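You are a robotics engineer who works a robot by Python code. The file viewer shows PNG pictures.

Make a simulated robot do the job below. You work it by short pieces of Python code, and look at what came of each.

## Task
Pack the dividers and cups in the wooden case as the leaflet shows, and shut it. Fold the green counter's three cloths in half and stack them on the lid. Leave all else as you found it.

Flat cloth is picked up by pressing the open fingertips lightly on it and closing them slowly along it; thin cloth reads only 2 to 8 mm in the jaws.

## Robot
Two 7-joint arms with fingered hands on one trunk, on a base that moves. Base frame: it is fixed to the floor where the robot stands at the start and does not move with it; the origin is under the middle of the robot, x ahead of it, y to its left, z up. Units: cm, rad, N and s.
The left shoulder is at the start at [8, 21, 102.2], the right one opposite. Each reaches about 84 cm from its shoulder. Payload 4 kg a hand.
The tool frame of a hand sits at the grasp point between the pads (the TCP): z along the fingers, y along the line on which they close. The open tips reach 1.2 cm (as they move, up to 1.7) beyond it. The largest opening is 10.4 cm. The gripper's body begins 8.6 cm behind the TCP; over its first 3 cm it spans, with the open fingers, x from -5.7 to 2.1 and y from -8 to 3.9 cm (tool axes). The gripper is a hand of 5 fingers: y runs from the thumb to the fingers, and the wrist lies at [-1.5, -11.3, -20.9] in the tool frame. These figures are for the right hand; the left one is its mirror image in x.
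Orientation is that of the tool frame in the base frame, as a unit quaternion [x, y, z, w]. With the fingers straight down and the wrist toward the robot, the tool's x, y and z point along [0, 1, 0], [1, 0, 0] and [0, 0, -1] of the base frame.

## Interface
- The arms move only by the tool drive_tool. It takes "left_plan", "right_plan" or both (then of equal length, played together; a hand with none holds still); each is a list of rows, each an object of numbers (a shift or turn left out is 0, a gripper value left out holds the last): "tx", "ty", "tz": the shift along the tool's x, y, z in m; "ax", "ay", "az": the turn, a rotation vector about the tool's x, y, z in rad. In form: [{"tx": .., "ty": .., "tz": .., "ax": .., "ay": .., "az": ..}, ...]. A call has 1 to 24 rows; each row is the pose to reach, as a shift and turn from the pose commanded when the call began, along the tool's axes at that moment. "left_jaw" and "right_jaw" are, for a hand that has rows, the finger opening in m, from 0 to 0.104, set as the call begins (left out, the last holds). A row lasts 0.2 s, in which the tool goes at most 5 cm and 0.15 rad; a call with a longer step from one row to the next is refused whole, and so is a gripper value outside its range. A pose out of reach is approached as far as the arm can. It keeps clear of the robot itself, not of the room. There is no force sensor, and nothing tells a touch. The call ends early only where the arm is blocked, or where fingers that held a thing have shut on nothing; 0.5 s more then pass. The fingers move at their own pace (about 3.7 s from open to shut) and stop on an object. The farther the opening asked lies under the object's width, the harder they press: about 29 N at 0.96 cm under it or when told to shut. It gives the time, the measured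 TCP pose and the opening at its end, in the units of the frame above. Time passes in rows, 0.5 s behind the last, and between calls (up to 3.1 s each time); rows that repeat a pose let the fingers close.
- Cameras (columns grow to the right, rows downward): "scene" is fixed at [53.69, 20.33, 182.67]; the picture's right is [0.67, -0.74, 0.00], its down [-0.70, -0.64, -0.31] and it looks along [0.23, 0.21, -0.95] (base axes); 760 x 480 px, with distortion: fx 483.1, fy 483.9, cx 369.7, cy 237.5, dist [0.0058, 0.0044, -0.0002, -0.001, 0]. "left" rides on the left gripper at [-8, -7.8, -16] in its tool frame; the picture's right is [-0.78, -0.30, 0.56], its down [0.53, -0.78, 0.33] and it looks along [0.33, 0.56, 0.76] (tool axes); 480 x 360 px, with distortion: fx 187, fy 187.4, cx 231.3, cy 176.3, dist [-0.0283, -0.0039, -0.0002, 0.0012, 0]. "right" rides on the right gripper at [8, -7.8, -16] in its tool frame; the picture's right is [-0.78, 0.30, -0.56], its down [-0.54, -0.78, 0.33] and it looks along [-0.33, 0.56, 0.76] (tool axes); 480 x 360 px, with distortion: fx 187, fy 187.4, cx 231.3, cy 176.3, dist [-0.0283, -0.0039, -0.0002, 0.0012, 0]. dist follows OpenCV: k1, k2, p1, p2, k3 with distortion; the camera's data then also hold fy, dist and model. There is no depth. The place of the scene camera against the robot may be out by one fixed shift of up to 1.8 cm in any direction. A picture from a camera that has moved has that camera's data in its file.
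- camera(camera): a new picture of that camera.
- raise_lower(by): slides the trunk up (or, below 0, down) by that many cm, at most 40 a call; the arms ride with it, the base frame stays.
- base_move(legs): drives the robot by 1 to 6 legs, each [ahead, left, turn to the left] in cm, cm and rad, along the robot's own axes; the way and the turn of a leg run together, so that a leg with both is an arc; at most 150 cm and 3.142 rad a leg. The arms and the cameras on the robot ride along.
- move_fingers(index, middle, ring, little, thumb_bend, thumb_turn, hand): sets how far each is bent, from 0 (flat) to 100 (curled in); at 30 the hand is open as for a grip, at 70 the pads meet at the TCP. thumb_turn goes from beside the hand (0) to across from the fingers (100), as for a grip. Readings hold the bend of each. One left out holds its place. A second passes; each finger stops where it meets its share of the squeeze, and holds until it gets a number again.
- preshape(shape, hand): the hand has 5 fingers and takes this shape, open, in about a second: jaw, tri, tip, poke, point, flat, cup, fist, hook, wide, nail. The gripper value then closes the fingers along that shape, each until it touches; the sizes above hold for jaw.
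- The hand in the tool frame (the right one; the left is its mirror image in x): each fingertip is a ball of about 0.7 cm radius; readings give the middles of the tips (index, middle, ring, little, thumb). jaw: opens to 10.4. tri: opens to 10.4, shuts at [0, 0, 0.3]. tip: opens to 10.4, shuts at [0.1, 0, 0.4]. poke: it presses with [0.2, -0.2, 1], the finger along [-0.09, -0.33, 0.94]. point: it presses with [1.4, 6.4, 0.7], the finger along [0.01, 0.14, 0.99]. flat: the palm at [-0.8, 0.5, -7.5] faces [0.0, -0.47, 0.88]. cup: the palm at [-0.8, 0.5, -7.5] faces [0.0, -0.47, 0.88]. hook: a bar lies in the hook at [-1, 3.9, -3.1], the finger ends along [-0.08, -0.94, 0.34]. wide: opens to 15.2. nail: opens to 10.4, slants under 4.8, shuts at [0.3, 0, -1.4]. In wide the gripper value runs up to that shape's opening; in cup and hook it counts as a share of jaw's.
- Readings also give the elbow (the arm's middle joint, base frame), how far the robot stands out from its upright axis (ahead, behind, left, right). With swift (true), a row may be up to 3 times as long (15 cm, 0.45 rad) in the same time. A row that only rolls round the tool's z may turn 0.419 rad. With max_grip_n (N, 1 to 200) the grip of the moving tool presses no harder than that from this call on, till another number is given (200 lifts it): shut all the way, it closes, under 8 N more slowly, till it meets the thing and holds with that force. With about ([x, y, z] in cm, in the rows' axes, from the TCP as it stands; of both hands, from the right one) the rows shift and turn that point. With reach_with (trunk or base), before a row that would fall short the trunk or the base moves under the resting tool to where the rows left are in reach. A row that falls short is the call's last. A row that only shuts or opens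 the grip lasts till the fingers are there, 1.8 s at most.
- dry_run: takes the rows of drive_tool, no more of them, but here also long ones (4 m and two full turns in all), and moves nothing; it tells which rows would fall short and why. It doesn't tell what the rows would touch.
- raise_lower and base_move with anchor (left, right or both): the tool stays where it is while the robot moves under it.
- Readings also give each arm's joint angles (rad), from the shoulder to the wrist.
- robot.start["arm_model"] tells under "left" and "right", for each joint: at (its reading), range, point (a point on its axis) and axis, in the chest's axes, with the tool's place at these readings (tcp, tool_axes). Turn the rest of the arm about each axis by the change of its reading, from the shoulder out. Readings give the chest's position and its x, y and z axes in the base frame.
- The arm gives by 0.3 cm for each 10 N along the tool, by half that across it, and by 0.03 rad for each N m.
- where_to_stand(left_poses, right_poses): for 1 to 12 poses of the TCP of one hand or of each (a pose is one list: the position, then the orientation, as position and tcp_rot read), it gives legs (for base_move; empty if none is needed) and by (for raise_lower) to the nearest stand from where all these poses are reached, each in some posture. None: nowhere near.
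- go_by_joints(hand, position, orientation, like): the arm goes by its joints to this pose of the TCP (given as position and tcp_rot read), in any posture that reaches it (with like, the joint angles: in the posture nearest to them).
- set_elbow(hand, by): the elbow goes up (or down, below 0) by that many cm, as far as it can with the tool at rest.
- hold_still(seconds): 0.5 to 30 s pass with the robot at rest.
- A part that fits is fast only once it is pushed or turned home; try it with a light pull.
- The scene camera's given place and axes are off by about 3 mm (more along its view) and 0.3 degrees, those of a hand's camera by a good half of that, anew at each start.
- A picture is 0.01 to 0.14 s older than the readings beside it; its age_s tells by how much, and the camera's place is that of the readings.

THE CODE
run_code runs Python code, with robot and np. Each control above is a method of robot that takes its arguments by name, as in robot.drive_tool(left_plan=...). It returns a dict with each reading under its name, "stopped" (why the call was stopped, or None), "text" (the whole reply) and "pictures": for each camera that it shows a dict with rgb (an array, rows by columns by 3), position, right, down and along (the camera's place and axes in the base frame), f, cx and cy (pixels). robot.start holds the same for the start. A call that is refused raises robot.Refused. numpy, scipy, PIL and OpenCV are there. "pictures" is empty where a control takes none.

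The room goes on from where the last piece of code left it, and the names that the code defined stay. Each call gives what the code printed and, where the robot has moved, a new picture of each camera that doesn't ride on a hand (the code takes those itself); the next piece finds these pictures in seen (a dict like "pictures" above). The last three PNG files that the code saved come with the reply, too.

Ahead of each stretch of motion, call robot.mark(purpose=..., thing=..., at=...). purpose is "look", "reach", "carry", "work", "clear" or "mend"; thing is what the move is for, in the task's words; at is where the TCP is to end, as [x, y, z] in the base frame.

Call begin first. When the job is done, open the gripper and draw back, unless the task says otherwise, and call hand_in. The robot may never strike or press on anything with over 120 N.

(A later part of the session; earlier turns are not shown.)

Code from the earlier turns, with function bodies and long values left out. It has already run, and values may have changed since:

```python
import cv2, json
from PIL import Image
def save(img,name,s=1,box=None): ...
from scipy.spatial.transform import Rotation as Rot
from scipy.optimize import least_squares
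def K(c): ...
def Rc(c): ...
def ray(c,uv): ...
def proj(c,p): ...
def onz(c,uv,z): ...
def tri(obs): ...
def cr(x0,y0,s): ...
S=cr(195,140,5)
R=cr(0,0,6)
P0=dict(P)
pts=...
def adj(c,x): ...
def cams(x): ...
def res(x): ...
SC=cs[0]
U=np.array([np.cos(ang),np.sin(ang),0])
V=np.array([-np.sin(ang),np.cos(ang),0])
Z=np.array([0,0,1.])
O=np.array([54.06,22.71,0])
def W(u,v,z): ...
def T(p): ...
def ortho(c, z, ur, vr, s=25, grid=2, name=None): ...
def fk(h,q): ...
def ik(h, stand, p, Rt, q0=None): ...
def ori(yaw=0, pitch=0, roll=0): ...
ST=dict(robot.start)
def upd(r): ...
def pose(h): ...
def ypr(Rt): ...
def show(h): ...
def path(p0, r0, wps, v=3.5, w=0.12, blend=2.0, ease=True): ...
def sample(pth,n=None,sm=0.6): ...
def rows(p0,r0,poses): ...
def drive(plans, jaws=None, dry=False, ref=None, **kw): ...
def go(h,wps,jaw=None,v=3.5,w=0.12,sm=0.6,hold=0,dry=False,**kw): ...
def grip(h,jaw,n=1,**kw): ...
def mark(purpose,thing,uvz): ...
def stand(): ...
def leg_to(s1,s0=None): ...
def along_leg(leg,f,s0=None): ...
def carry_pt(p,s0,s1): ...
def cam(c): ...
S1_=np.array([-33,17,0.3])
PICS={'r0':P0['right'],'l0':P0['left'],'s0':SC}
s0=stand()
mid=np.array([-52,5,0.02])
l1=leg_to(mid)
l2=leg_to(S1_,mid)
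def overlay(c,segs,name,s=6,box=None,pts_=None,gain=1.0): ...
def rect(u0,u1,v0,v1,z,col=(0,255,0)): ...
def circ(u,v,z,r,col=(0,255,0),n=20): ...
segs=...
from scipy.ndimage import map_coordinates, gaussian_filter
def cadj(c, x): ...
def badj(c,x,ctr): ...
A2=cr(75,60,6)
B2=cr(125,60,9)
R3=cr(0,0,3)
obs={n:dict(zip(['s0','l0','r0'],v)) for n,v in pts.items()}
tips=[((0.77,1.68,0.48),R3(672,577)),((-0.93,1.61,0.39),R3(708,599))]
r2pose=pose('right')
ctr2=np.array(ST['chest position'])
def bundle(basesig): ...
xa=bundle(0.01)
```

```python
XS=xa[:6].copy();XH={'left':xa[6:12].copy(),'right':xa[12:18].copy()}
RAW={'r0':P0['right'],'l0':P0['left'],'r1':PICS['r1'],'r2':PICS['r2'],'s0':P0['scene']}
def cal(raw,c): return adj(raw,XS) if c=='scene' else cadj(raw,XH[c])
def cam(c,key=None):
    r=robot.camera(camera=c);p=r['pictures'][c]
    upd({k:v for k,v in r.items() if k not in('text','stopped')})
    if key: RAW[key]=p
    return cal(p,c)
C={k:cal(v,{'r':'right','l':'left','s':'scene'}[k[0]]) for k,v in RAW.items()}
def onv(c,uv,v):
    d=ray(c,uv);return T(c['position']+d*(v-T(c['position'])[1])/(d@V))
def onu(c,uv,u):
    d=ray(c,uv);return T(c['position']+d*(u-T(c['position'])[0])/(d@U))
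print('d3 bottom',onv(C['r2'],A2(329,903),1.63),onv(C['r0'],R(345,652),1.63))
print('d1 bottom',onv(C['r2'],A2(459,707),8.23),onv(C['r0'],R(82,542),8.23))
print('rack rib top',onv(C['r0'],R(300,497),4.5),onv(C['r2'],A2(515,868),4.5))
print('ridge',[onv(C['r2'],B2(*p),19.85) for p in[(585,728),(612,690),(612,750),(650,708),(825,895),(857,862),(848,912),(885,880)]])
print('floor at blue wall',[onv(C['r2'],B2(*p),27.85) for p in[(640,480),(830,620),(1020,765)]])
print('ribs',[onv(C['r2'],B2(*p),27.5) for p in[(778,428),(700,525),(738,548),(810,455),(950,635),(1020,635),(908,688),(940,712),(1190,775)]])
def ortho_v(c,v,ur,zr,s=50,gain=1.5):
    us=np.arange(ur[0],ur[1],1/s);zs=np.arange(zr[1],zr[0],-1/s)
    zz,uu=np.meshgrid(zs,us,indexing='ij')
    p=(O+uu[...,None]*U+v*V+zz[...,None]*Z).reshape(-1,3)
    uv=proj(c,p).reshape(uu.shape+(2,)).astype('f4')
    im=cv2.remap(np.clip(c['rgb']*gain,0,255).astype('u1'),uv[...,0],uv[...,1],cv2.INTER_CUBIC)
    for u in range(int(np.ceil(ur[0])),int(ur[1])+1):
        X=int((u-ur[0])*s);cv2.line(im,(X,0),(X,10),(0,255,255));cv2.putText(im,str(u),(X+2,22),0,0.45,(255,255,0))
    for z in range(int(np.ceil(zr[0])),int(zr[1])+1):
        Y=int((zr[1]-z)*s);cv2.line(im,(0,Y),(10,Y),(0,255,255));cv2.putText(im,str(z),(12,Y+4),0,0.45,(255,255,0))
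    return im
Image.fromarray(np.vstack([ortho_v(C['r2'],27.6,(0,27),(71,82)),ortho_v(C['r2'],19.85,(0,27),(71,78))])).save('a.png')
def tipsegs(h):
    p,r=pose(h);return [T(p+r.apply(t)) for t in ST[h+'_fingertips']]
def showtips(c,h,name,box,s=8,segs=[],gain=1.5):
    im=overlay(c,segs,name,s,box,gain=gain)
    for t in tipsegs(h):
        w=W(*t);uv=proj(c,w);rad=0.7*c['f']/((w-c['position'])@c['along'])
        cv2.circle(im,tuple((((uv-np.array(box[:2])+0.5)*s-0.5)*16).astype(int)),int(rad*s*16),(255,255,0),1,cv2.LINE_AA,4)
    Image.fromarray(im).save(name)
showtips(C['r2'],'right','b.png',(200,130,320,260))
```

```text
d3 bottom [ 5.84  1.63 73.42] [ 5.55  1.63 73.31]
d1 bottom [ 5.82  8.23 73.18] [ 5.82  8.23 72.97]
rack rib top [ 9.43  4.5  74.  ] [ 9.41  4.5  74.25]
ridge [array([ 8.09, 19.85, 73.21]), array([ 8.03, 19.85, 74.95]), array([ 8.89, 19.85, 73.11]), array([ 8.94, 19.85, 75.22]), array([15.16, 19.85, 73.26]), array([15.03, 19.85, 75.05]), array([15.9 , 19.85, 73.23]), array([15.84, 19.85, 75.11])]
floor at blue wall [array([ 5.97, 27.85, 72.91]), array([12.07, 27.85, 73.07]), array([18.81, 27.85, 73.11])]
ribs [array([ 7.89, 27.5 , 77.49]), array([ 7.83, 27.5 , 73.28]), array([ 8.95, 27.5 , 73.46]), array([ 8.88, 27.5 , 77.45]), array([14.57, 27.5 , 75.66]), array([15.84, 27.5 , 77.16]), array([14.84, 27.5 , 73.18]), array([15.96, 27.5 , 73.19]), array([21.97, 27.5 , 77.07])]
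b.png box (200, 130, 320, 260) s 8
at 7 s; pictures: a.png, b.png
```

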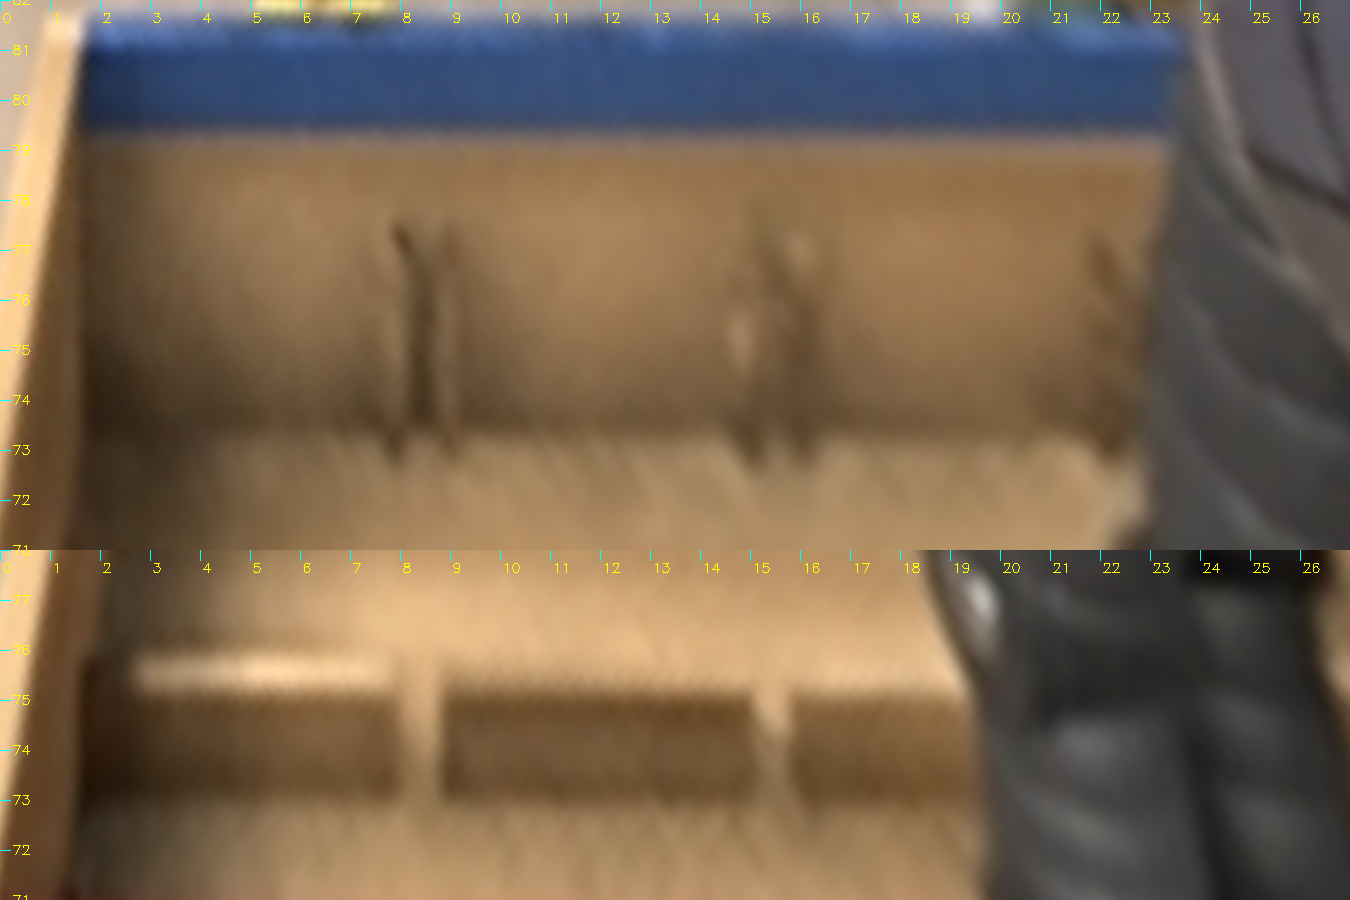

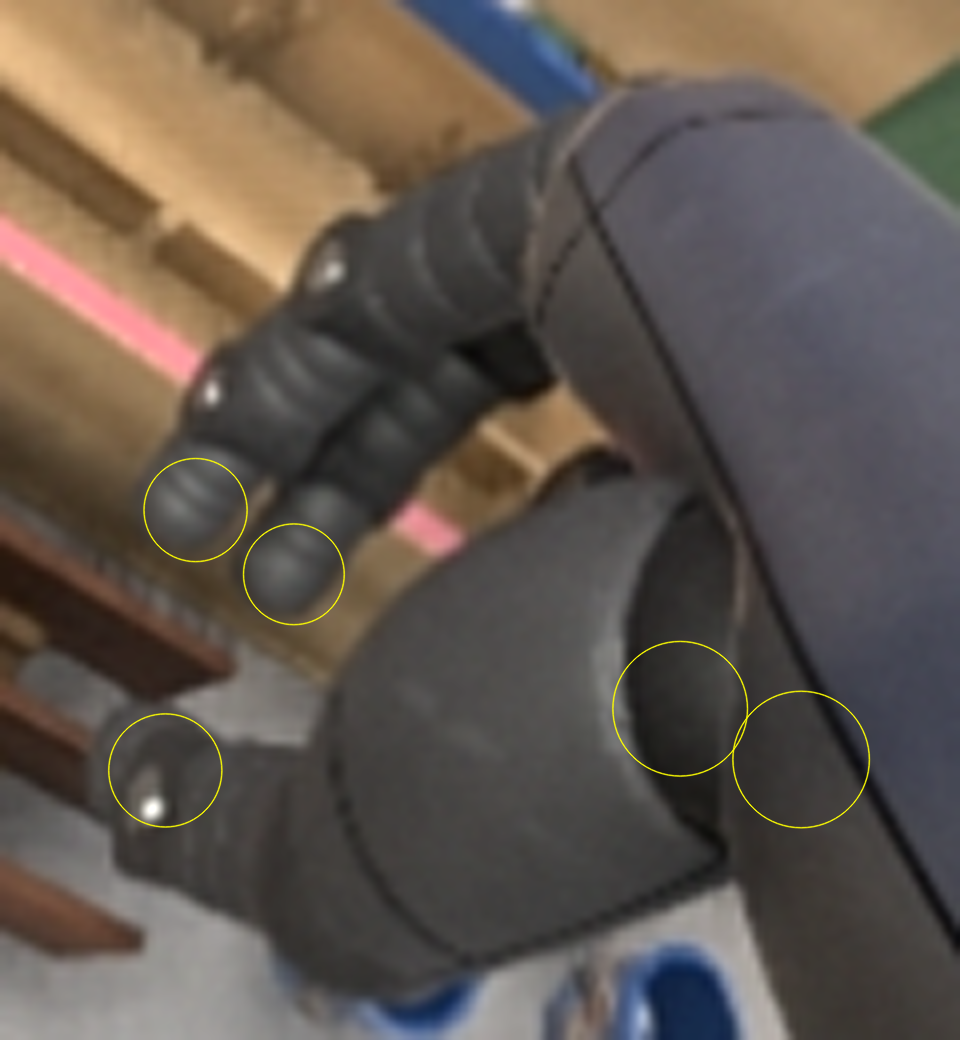

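```python
mark('reach','first divider',(13.45,1.92,76.25))
go('right',[((13.45,1.92,79),ori(90),3.5),((13.45,1.92,76.25),ori(90),1.5)])
C['r3']=cam('right','r3')
def casesegs(u0=0.83,u1=30.4,v0=11.53,v1=28.64,zt=80.9,zf=73.0,t=0.8):
    s=rect(u0,u1,v0,v1,zt)+rect(u0+t,u1-t,v0+t,v1-t,zt)
    return s
def divsegs(u,v,z,along='u',col=(0,255,0)):
    a,b=(7.6,.27) if along=='u' else (.27,7.6)
    return rect(u-a,u+a,v-b,v+b,z,col)+rect(u-a,u+a,v-b,v+b,z-3.5,(0,200,255))
segs=casesegs()+sum([divsegs(13.45,v,76.55) for v in(1.9,5.2,8.5)],[])
showtips(C['r3'],'right','a.png',(70,40,330,300),5,segs)
```

```text
right uvz [13.41  1.94 76.54] ypr [89.83  0.46 -0.05] gap 1.95 elbow [ -9.14 -22.4   84.3 ] q [1.347, 0.96, -1.176, 1.731, 1.56, -1.656, -0.991] t 8.6
a.png box (70, 40, 330, 300) s 5
at 9 s; pictures: scene, a.png
```

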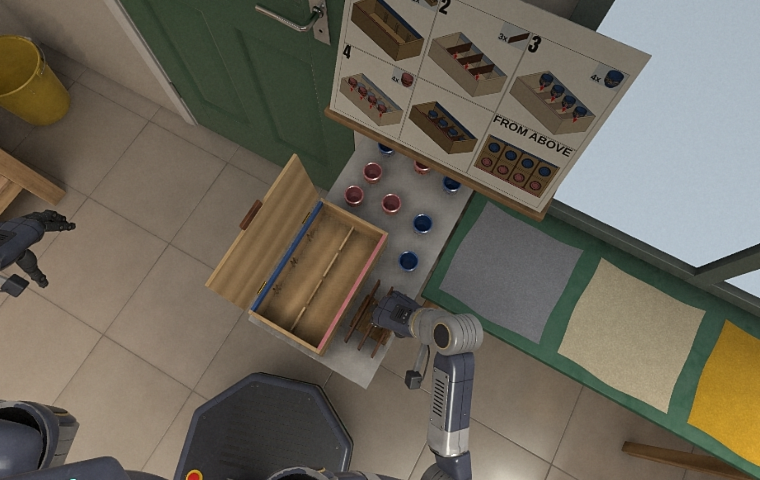

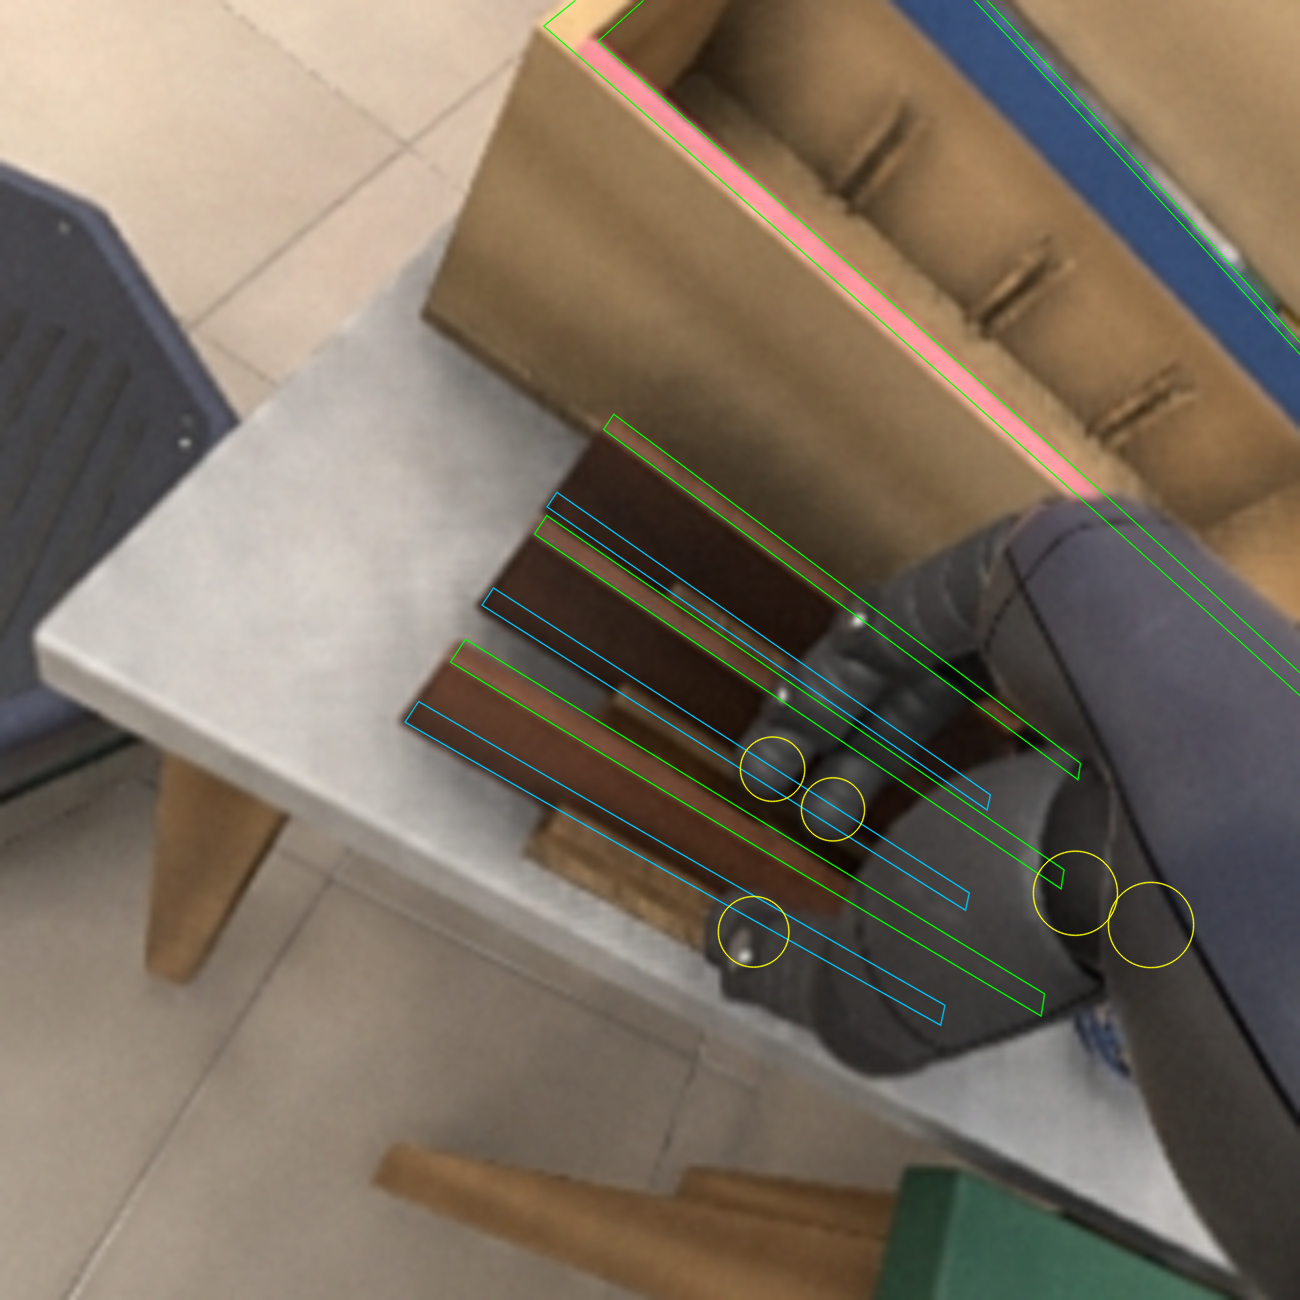

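```python
show('right');print(ST['right_fingertips'],ST['chest position'])
c=cam('right');show('right');print(c['age_s'])
```

```text
right uvz [13.41  1.94 76.54] ypr [89.83  0.46 -0.05] gap 1.95 elbow [ -9.14 -22.4   84.3 ] q [1.347, 0.96, -1.176, 1.731, 1.56, -1.656, -0.991] t 8.6
[[0.77, 1.68, 0.48], [-0.88, 1.57, 0.34], [-2.56, -0.68, -5.52], [-3.67, -0.82, -6.19], [-0.02, -1.79, 0.29]] [17.61, 31.72, 102.14]
right uvz [13.41  1.94 76.54] ypr [89.83  0.46 -0.05] gap 1.95 elbow [ -9.14 -22.4   84.3 ] q [1.347, 0.96, -1.176, 1.731, 1.56, -1.656, -0.991] t 8.6
0.042
at 9 s; pictures: none, as the robot has not moved
```

```python
mark('reach','first divider',(13.45,1.92,76.25))
go('right',[((13.45,1.92,76.27),ori(90))],jaw=0,hold=3,max_grip_n=20)
print(ST['right_fingertips'],ST['right_bend'])
C['r4']=cam('right','r4');show('right')
showtips(C['r4'],'right','a.png',(130,110,300,270),8,segs)
```

```text
right uvz [13.42  1.85 76.05] ypr [90.29 -0.33  0.15] gap 0.0 elbow [ -9.11 -22.3   84.3 ] q [1.344, 0.958, -1.185, 1.728, 1.548, -1.658, -0.998] t 10.8
[[1.04, 0.7, 0.44], [-0.53, 0.61, 0.36], [-2.48, -0.64, -6.37], [-3.59, -0.57, -6.91], [0.15, -0.82, 0.35]] [70.0, 70.0, 100.0, 100.0, 70.0, 100.0]
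right uvz [13.42  1.85 76.05] ypr [90.29 -0.33  0.15] gap 0.0 elbow [ -9.11 -22.3   84.3 ] q [1.344, 0.958, -1.185, 1.728, 1.548, -1.658, -0.998] t 10.8
a.png box (130, 110, 300, 270) s 8
at 11 s; pictures: scene, a.png
```

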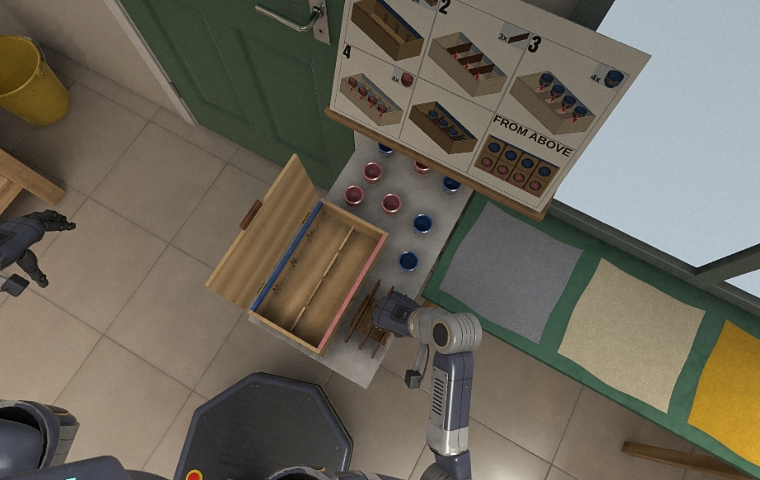

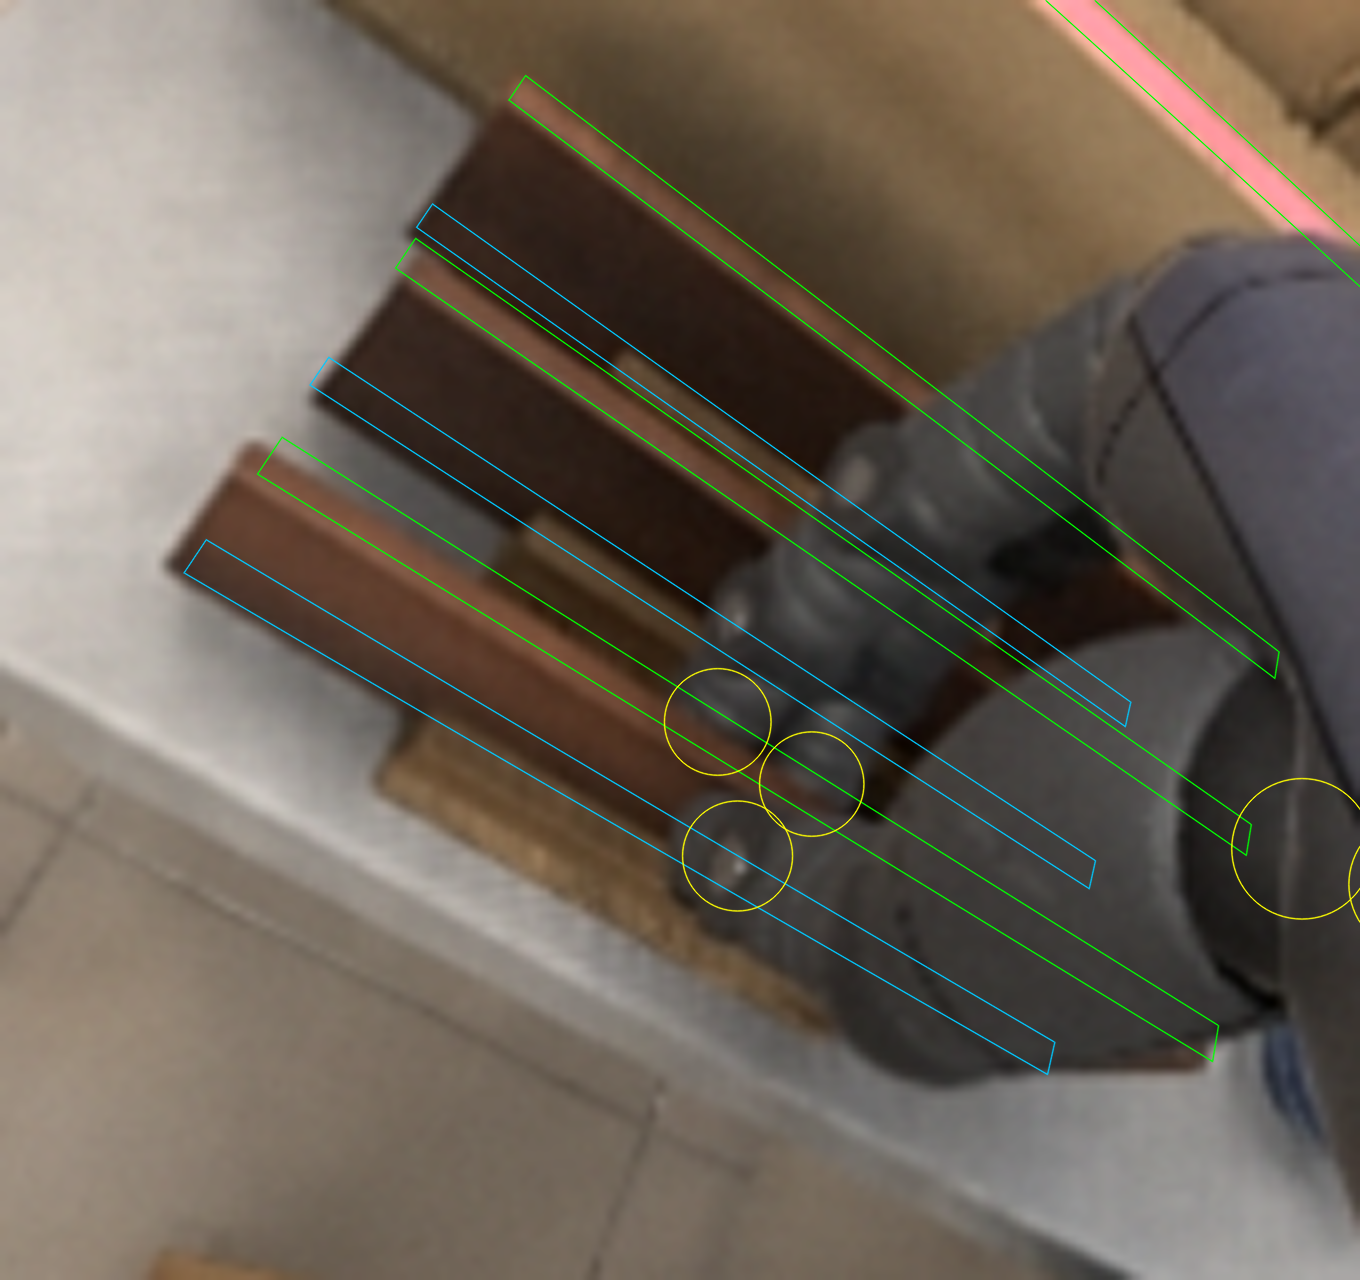

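```python
C['s2']=PICS['s2']=adj(P0['scene'],XS)|{'rgb':PICS['s2']['rgb']}
c2=cr(340,250,6)
p,r=r2pose
for uv in [(415,745),(455,805),(520,800),(535,720),(432,678),(465,718),(590,600)]:
    print(uv,[r.inv().apply(onz(C['s2'],c2(*uv),z)-p) for z in(105,107,109)])
print('cam px',(proj(C['s2'],C['r2']['position'])-[340,250]+0.5)*6)
print('lid inner face, far end', onu(C['r2'],R3(1098,318),30.4), 'near bottom',onu(C['r2'],B2(635,72),0.83),'far low',onu(C['r2'],R3(925,437),30.4))
print('scene lid corners',onu(C['s0'],S(512,78),30.4),onu(C['s0'],S(497,66),30.4),onu(C['s0'],S(66,737),0.83),onu(C['s0'],S(52,724),0.83),onu(C['s0'],S(250,852),0.83))
print('handle',[onv(C['r2'],R3(*p),33) for p in[(925,92),(947,70),(1013,155),(990,178)]])
print('handle s',[T(onz(C['s0'],S(*p),99)) for p in[(312,298),(337,315),(222,432),(247,450)]])
```

```text
(415, 745) [array([  9.37,  -7.54, -15.03]), array([  9.53,  -7.45, -17.03]), array([  9.68,  -7.36, -19.03])]
(455, 805) [array([ 10.17,  -9.1 , -15.03]), array([ 10.31,  -8.96, -17.03]), array([ 10.44,  -8.83, -19.03])]
(520, 800) [array([  9.27, -10.47, -15.04]), array([  9.43, -10.3 , -17.04]), array([  9.59, -10.13, -19.04])]
(535, 720) [array([  7.35,  -9.93, -15.05]), array([  7.56,  -9.77, -17.05]), array([  7.77,  -9.62, -19.04])]
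(432, 678) [array([  7.7 ,  -7.16, -15.04]), array([  7.9 ,  -7.08, -17.04]), array([  8.1 ,  -7.  , -19.04])]
(465, 718) [array([  8.17,  -8.35, -15.04]), array([  8.36,  -8.24, -17.04]), array([  8.55,  -8.12, -19.04])]
(590, 600) [array([  4.01,  -9.82, -15.06]), array([  4.31,  -9.67, -17.06]), array([  4.61,  -9.52, -19.06])]
cam px [455.79 700.13]
lid inner face, far end [30.4  32.13 98.01] near bottom [ 0.83 30.43 80.49] far low [30.4  29.47 85.22]
scene lid corners [30.4  31.92 97.87] [30.4  32.53 98.29] [ 0.83 31.95 98.26] [  0.83  30.45 103.53] [ 0.83 27.75 86.53]
handle [array([12.73, 33.  , 98.2 ]), array([12.76, 33.  , 99.55]), array([18.68, 33.  , 99.5 ]), array([18.85, 33.  , 98.  ])]
handle s [array([18.73, 33.18, 99.  ]), array([18.61, 32.01, 99.  ]), array([12.77, 33.17, 99.  ]), array([12.63, 31.99, 99.  ])]
at 11 s; pictures: none, as the robot has not moved
```

```python
CMD={'right':(W(13.47,1.88,76.0),ori(90.2,-0.4,0.1)),'left':pose('left')}
def sync(h): CMD[h]=pose(h)
def drive(plans,jaws=None,dry=False,quiet=False,**kw):
    n=len(next(iter(plans.values())));i=0;r=None
    nch=int(np.ceil(n/24));ch=int(np.ceil(n/nch))
    if dry:
        idx=np.unique(np.round(np.linspace(0,n-1,min(n,24))).astype(int))
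        r=robot.dry_run(**{h+'_plan':rows(*CMD[h],[plans[h][j] for j in idx]) for h in plans});print('DRY',n,'rows:',r['text'].split('\n')[0][:700]);return r
    while i<n:
        a={h+'_plan':rows(*CMD[h],plans[h][i:i+ch]) for h in plans}
        if jaws and i==0:
            for h,j in jaws.items():
                if j is not None: a[h+'_jaw']=j/100
        r=upd(robot.drive_tool(**a,**kw))
        for h in plans: CMD[h]=plans[h][min(i+ch,n)-1]
        i+=ch
        if r.get('stopped'):
            for h in plans: sync(h)
            print(r['text'][:500]);break
    for h in plans:
        show(h);e=T(pose(h)[0])-T(CMD[h][0]);print('   err',e,np.degrees((CMD[h][1].inv()*pose(h)[1]).as_rotvec()))
    return r
def go(h,wps,jaw=None,v=3.5,w=0.12,sm=0.6,hold=0,dry=False,**kw):
    wps=[(W(*x[0]),)+tuple(x[1:]) for x in wps]
    ps=sample(path(*CMD[h],wps,v,w),sm=sm);ps+= [ps[-1]]*hold
    return drive({h:ps},{h:jaw},dry=dry,**kw)
def grip(h,jaw,n=1,**kw): return drive({h:[CMD[h]]*n},{h:jaw},**kw)
wp=[((13.45,1.88,79),ori(90),1.2),((13.2,2.5,85.5),ori(85)),((10,12,86.5),ori(40)),((8.4,19.8,85.3),ori(0))]
go('right',wp,dry=True)
mark('carry','first divider',(8.4,19.8,76.1))
go('right',wp,hold=1)
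print(ST['right_fingertips'])
C['r5']=cam('right','r5');C['s5']=cam('scene','s5');T5=pose('right')
save(np.clip(C['r5']['rgb']*1.4,0,255).astype('u1'),'a.png',5,(90,70,360,310))
save(np.clip(C['s5']['rgb']*1.4,0,255).astype('u1'),'b.png',6,(210,190,400,380))
```

```text
DRY 18 rows: every row is in reach
right uvz [ 8.29 19.76 85.32] ypr [-0.17  0.28 -0.36] gap 0.01 elbow [  9.34  -8.83 102.7 ] q [0.511, 1.597, -1.403, 2.145, 1.045, -1.901, 1.794] t 14.8
   err [-0.11 -0.04  0.02] [-0.28 -0.36  0.17]
[[0.91, 0.81, 0.41], [-1.06, 0.47, 0.34], [-2.49, -0.42, -6.51], [-3.7, -0.61, -7.04], [0.23, -0.69, 0.29]]
at 15 s; pictures: scene, a.png, b.png
```

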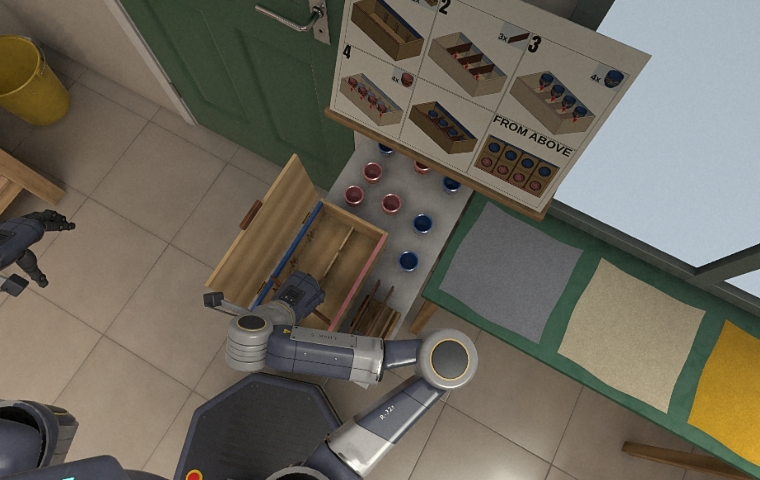

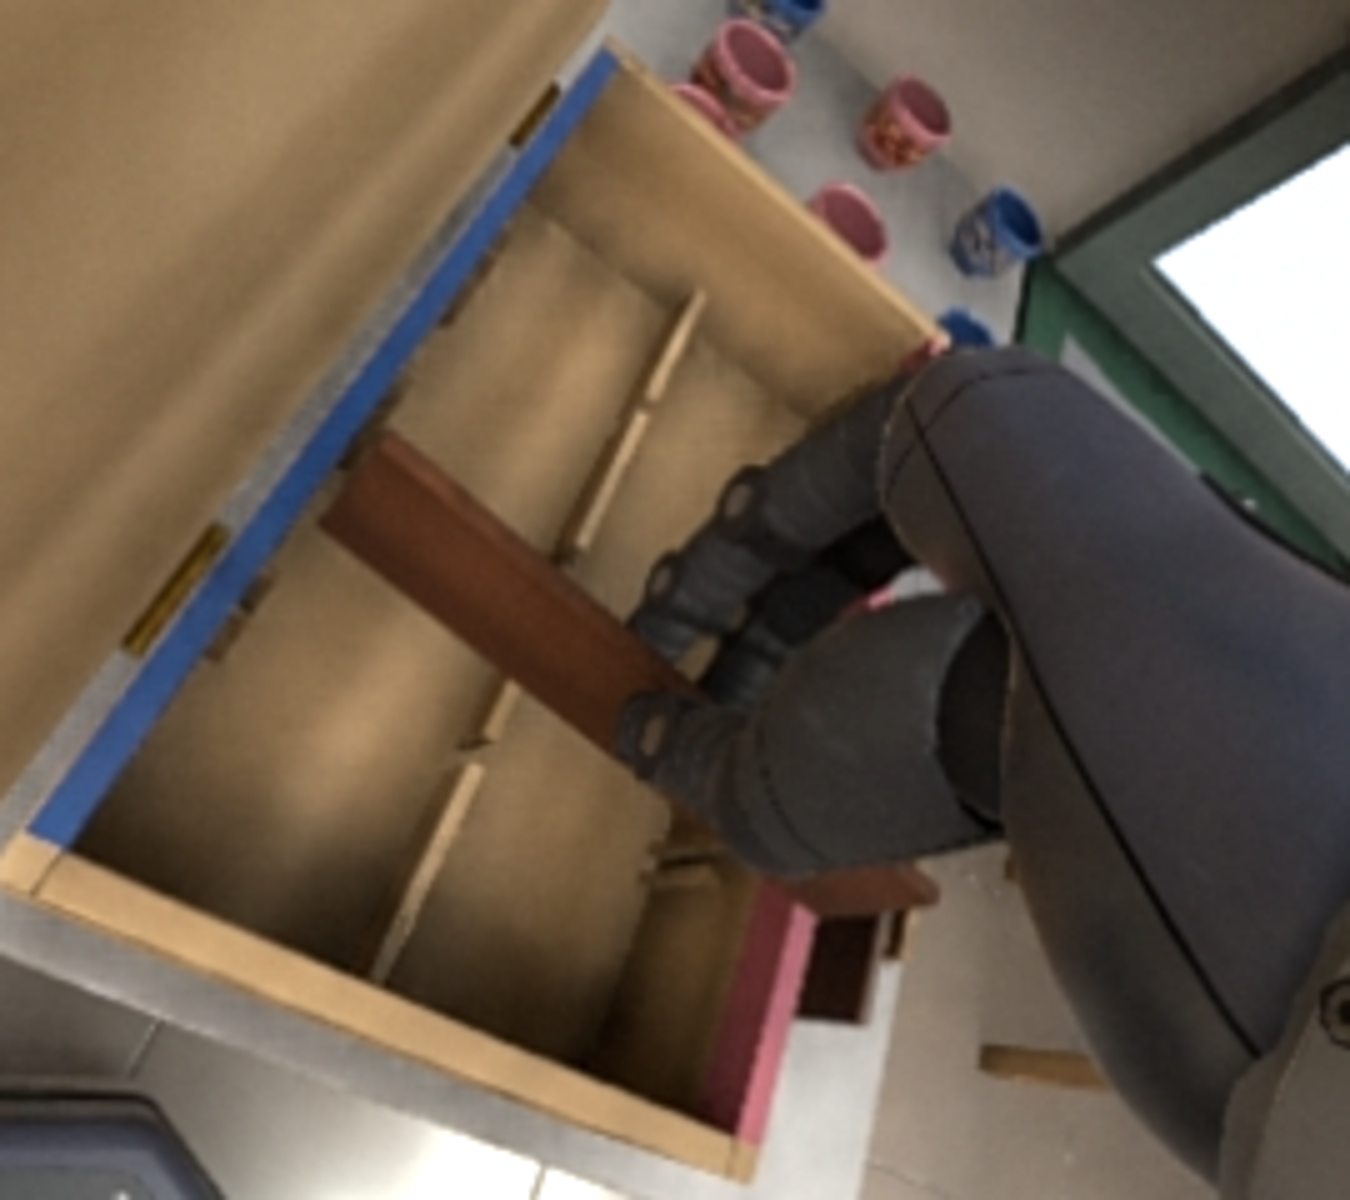

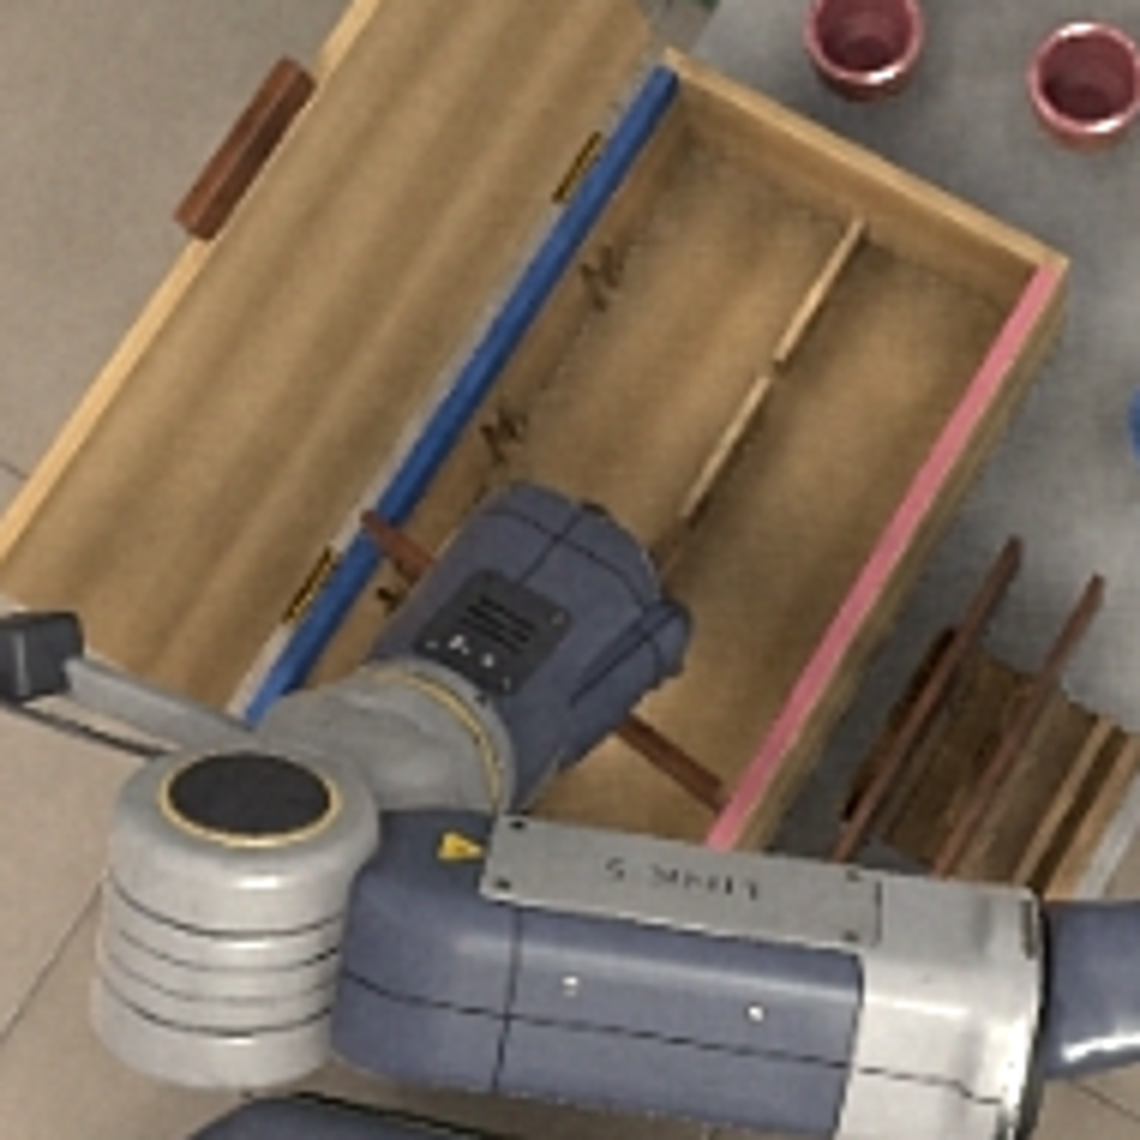

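```python
def edge_obs(c,a,b,n=14,rng=2.5,t0=0.08,t1=0.92):
    # measured subpixel edge points near the projected segment a-b (world)
    img=c['rgb'].astype(float);ts=np.linspace(t0,t1,n)
    Pw=a+ts[:,None]*(b-a);uv=proj(c,Pw);uv2=proj(c,Pw+1e-3*(b-a));d=uv2-uv;d/=np.linalg.norm(d,axis=1)[:,None];nr=np.c_[-d[:,1],d[:,0]]
    ss=np.arange(-rng-1,rng+1.01,0.1);out=[]
    for i in range(n):
        if np.isnan(uv[i]).any() or not(3<uv[i,0]<img.shape[1]-4 and 3<uv[i,1]<img.shape[0]-4): continue
        prof=0
        for k in(-1.5,-0.5,0.5,1.5):
            xy=uv[i]+k*d[i]+ss[:,None]*nr[i]
            prof=prof+np.stack([map_coordinates(img[...,ch],[xy[:,1],xy[:,0]],order=1) for ch in range(3)],1)/4
        g=np.linalg.norm(prof[20:]-prof[:-20],axis=1)*0+np.linalg.norm(prof[15:-5]-prof[5:-15],axis=1);s_=ss[10:-10]
        g=gaussian_filter(g,3);j=np.argmax(g*np.exp(-0.5*(s_/(rng*1.0))**2))
        while 0<j<len(g)-1 and (g[j+1]>g[j] or g[j-1]>g[j]): j=j+1 if g[j+1]>g[j] else j-1
        if 0<j<len(g)-1 and g[j]>5: out.append((ts[i],uv[i]+s_[j]*nr[i],nr[i]))
    return out
def fit_edges(model,x0,prior,edges,ptobs=[],iters=3,rng=2.5):
    # model(x)-> function local->world ; edges: (cam,a,b,t0,t1) in local coords
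    x=np.array(x0,float);prior=np.array(prior,float)
    for it in range(iters):
        f=model(x);E=[]
        for c,a,b,t0,t1 in edges:
            o=edge_obs(c,f(a),f(b),rng=rng if it==0 else 1.5,t0=t0,t1=t1)
            if o: E.append((c,a,b,np.array([k[0] for k in o]),np.array([k[1] for k in o]),np.array([k[2] for k in o])))
        def parts(x):
            f=model(x);return [((np.atleast_2d(proj(c,f(a)+t[:,None]*(f(b)-f(a))))-uv)*nr).sum(1) for c,a,b,t,uv,nr in E],[proj(c,f(p))-uv for c,p,uv in ptobs]
        def res(x):
            a,b=parts(x);return np.concatenate([k/0.6 for k in a]+[k/0.5 for k in b]+[(x-x0)/prior])
        x=least_squares(res,x,loss='soft_l1').x
    a,b=parts(x);print(' edges',[(len(k),round(float(k.mean()),1)) for k in a],' pts',[np.round(k,1).tolist() for k in b])
    return x
DL,DT,DH=7.6,0.28,3.5
def divmodel(x):
    # x: centre of the top edge (u,v,z), yaw, lean (about its length), roll (about u) in deg; local: (thickness,length,height)
    r=Rot.from_euler('ZYX',x[3:6],degrees=True)
    return lambda p:W(*(x[:3]+r.apply(p)))
def boxsegs(f,a,b,h):
    cs_=[(-a,-b),(a,-b),(a,b),(-a,b)];s=[]
    for i in range(4):
        p,q=cs_[i],cs_[(i+1)%4]
        s+=[(T(f((*p,0))),T(f((*q,0))),(0,255,0)),(T(f((*p,-h))),T(f((*q,-h))),(0,200,255)),(T(f((*p,0))),T(f((*p,-h))),(0,200,255))]
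    return s
a5=cr(90,70,5);b5=cr(210,190,6)
po=[(C['r5'],(-DT,DL,0),a5(378,449)),(C['r5'],(DT,DL,0),a5(391,430)),(C['r5'],(-DT,DL,-DH),a5(319,522)),(C['r5'],(-DT,-DL,0),a5(937,902)),(C['s5'],(0,DL,0),b5(365,515)),(C['s5'],(0,-DL,0),b5(728,797))]
xd=least_squares(lambda x:np.concatenate([proj(c,divmodel(x)(p))-uv for c,p,uv in po]),[8.3,20,85.8,0,0,0]);print(xd.x,xd.fun);xd=xd.x
def div_edges(c): return [(c,(-DT,DL,-DH),(-DT,-DL,-DH),0.03,0.5),(c,(DT,DL,0),(DT,-DL,0),0.03,0.4),(c,(-DT,DL,0),(-DT,DL,-DH),0.1,0.9),(c,(-DT,-DL,0),(-DT,-DL,-DH),0.1,0.6)]
xd=fit_edges(divmodel,xd,[1,1,1,5,5,5],div_edges(C['r5']),po);print(xd)
sg=boxsegs(divmodel(xd),DT,DL,DH)+casesegs()+sum([rect(u-.4,u+.4,12.33,27.84,73.0,(255,0,255))+rect(u-.4,u+.4,19.83,20.33,75.1,(255,0,255)) for u in(8.4,15.5,22.6)],[])
overlay(C['r5'],sg,'a.png',5,(85,70,355,310),gain=1.4);overlay(C['s5'],sg,'b.png',7,(230,190,400,360),gain=1.4);
```

```text
[ 8.2  19.89 85.77 -7.61  3.24  0.82] [ 0.08  0.43  1.06  0.37  0.28  0.36 -0.5   0.21 -0.69 -0.3  -2.07 -2.29]
 edges [(14, -0.1), (14, -0.0), (9, -0.2), (11, 0.1)]  pts [[-0.4, -0.1], [0.6, -0.1], [-0.8, 0.6], [-0.9, 0.9], [-1.0, -0.5], [-2.7, -2.0]]
[ 8.14 19.96 85.8  -8.02  4.93  0.82]
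a.png box (85, 70, 355, 310) s 5
b.png box (230, 190, 400, 360) s 7
at 15 s; pictures: a.png, b.png
```

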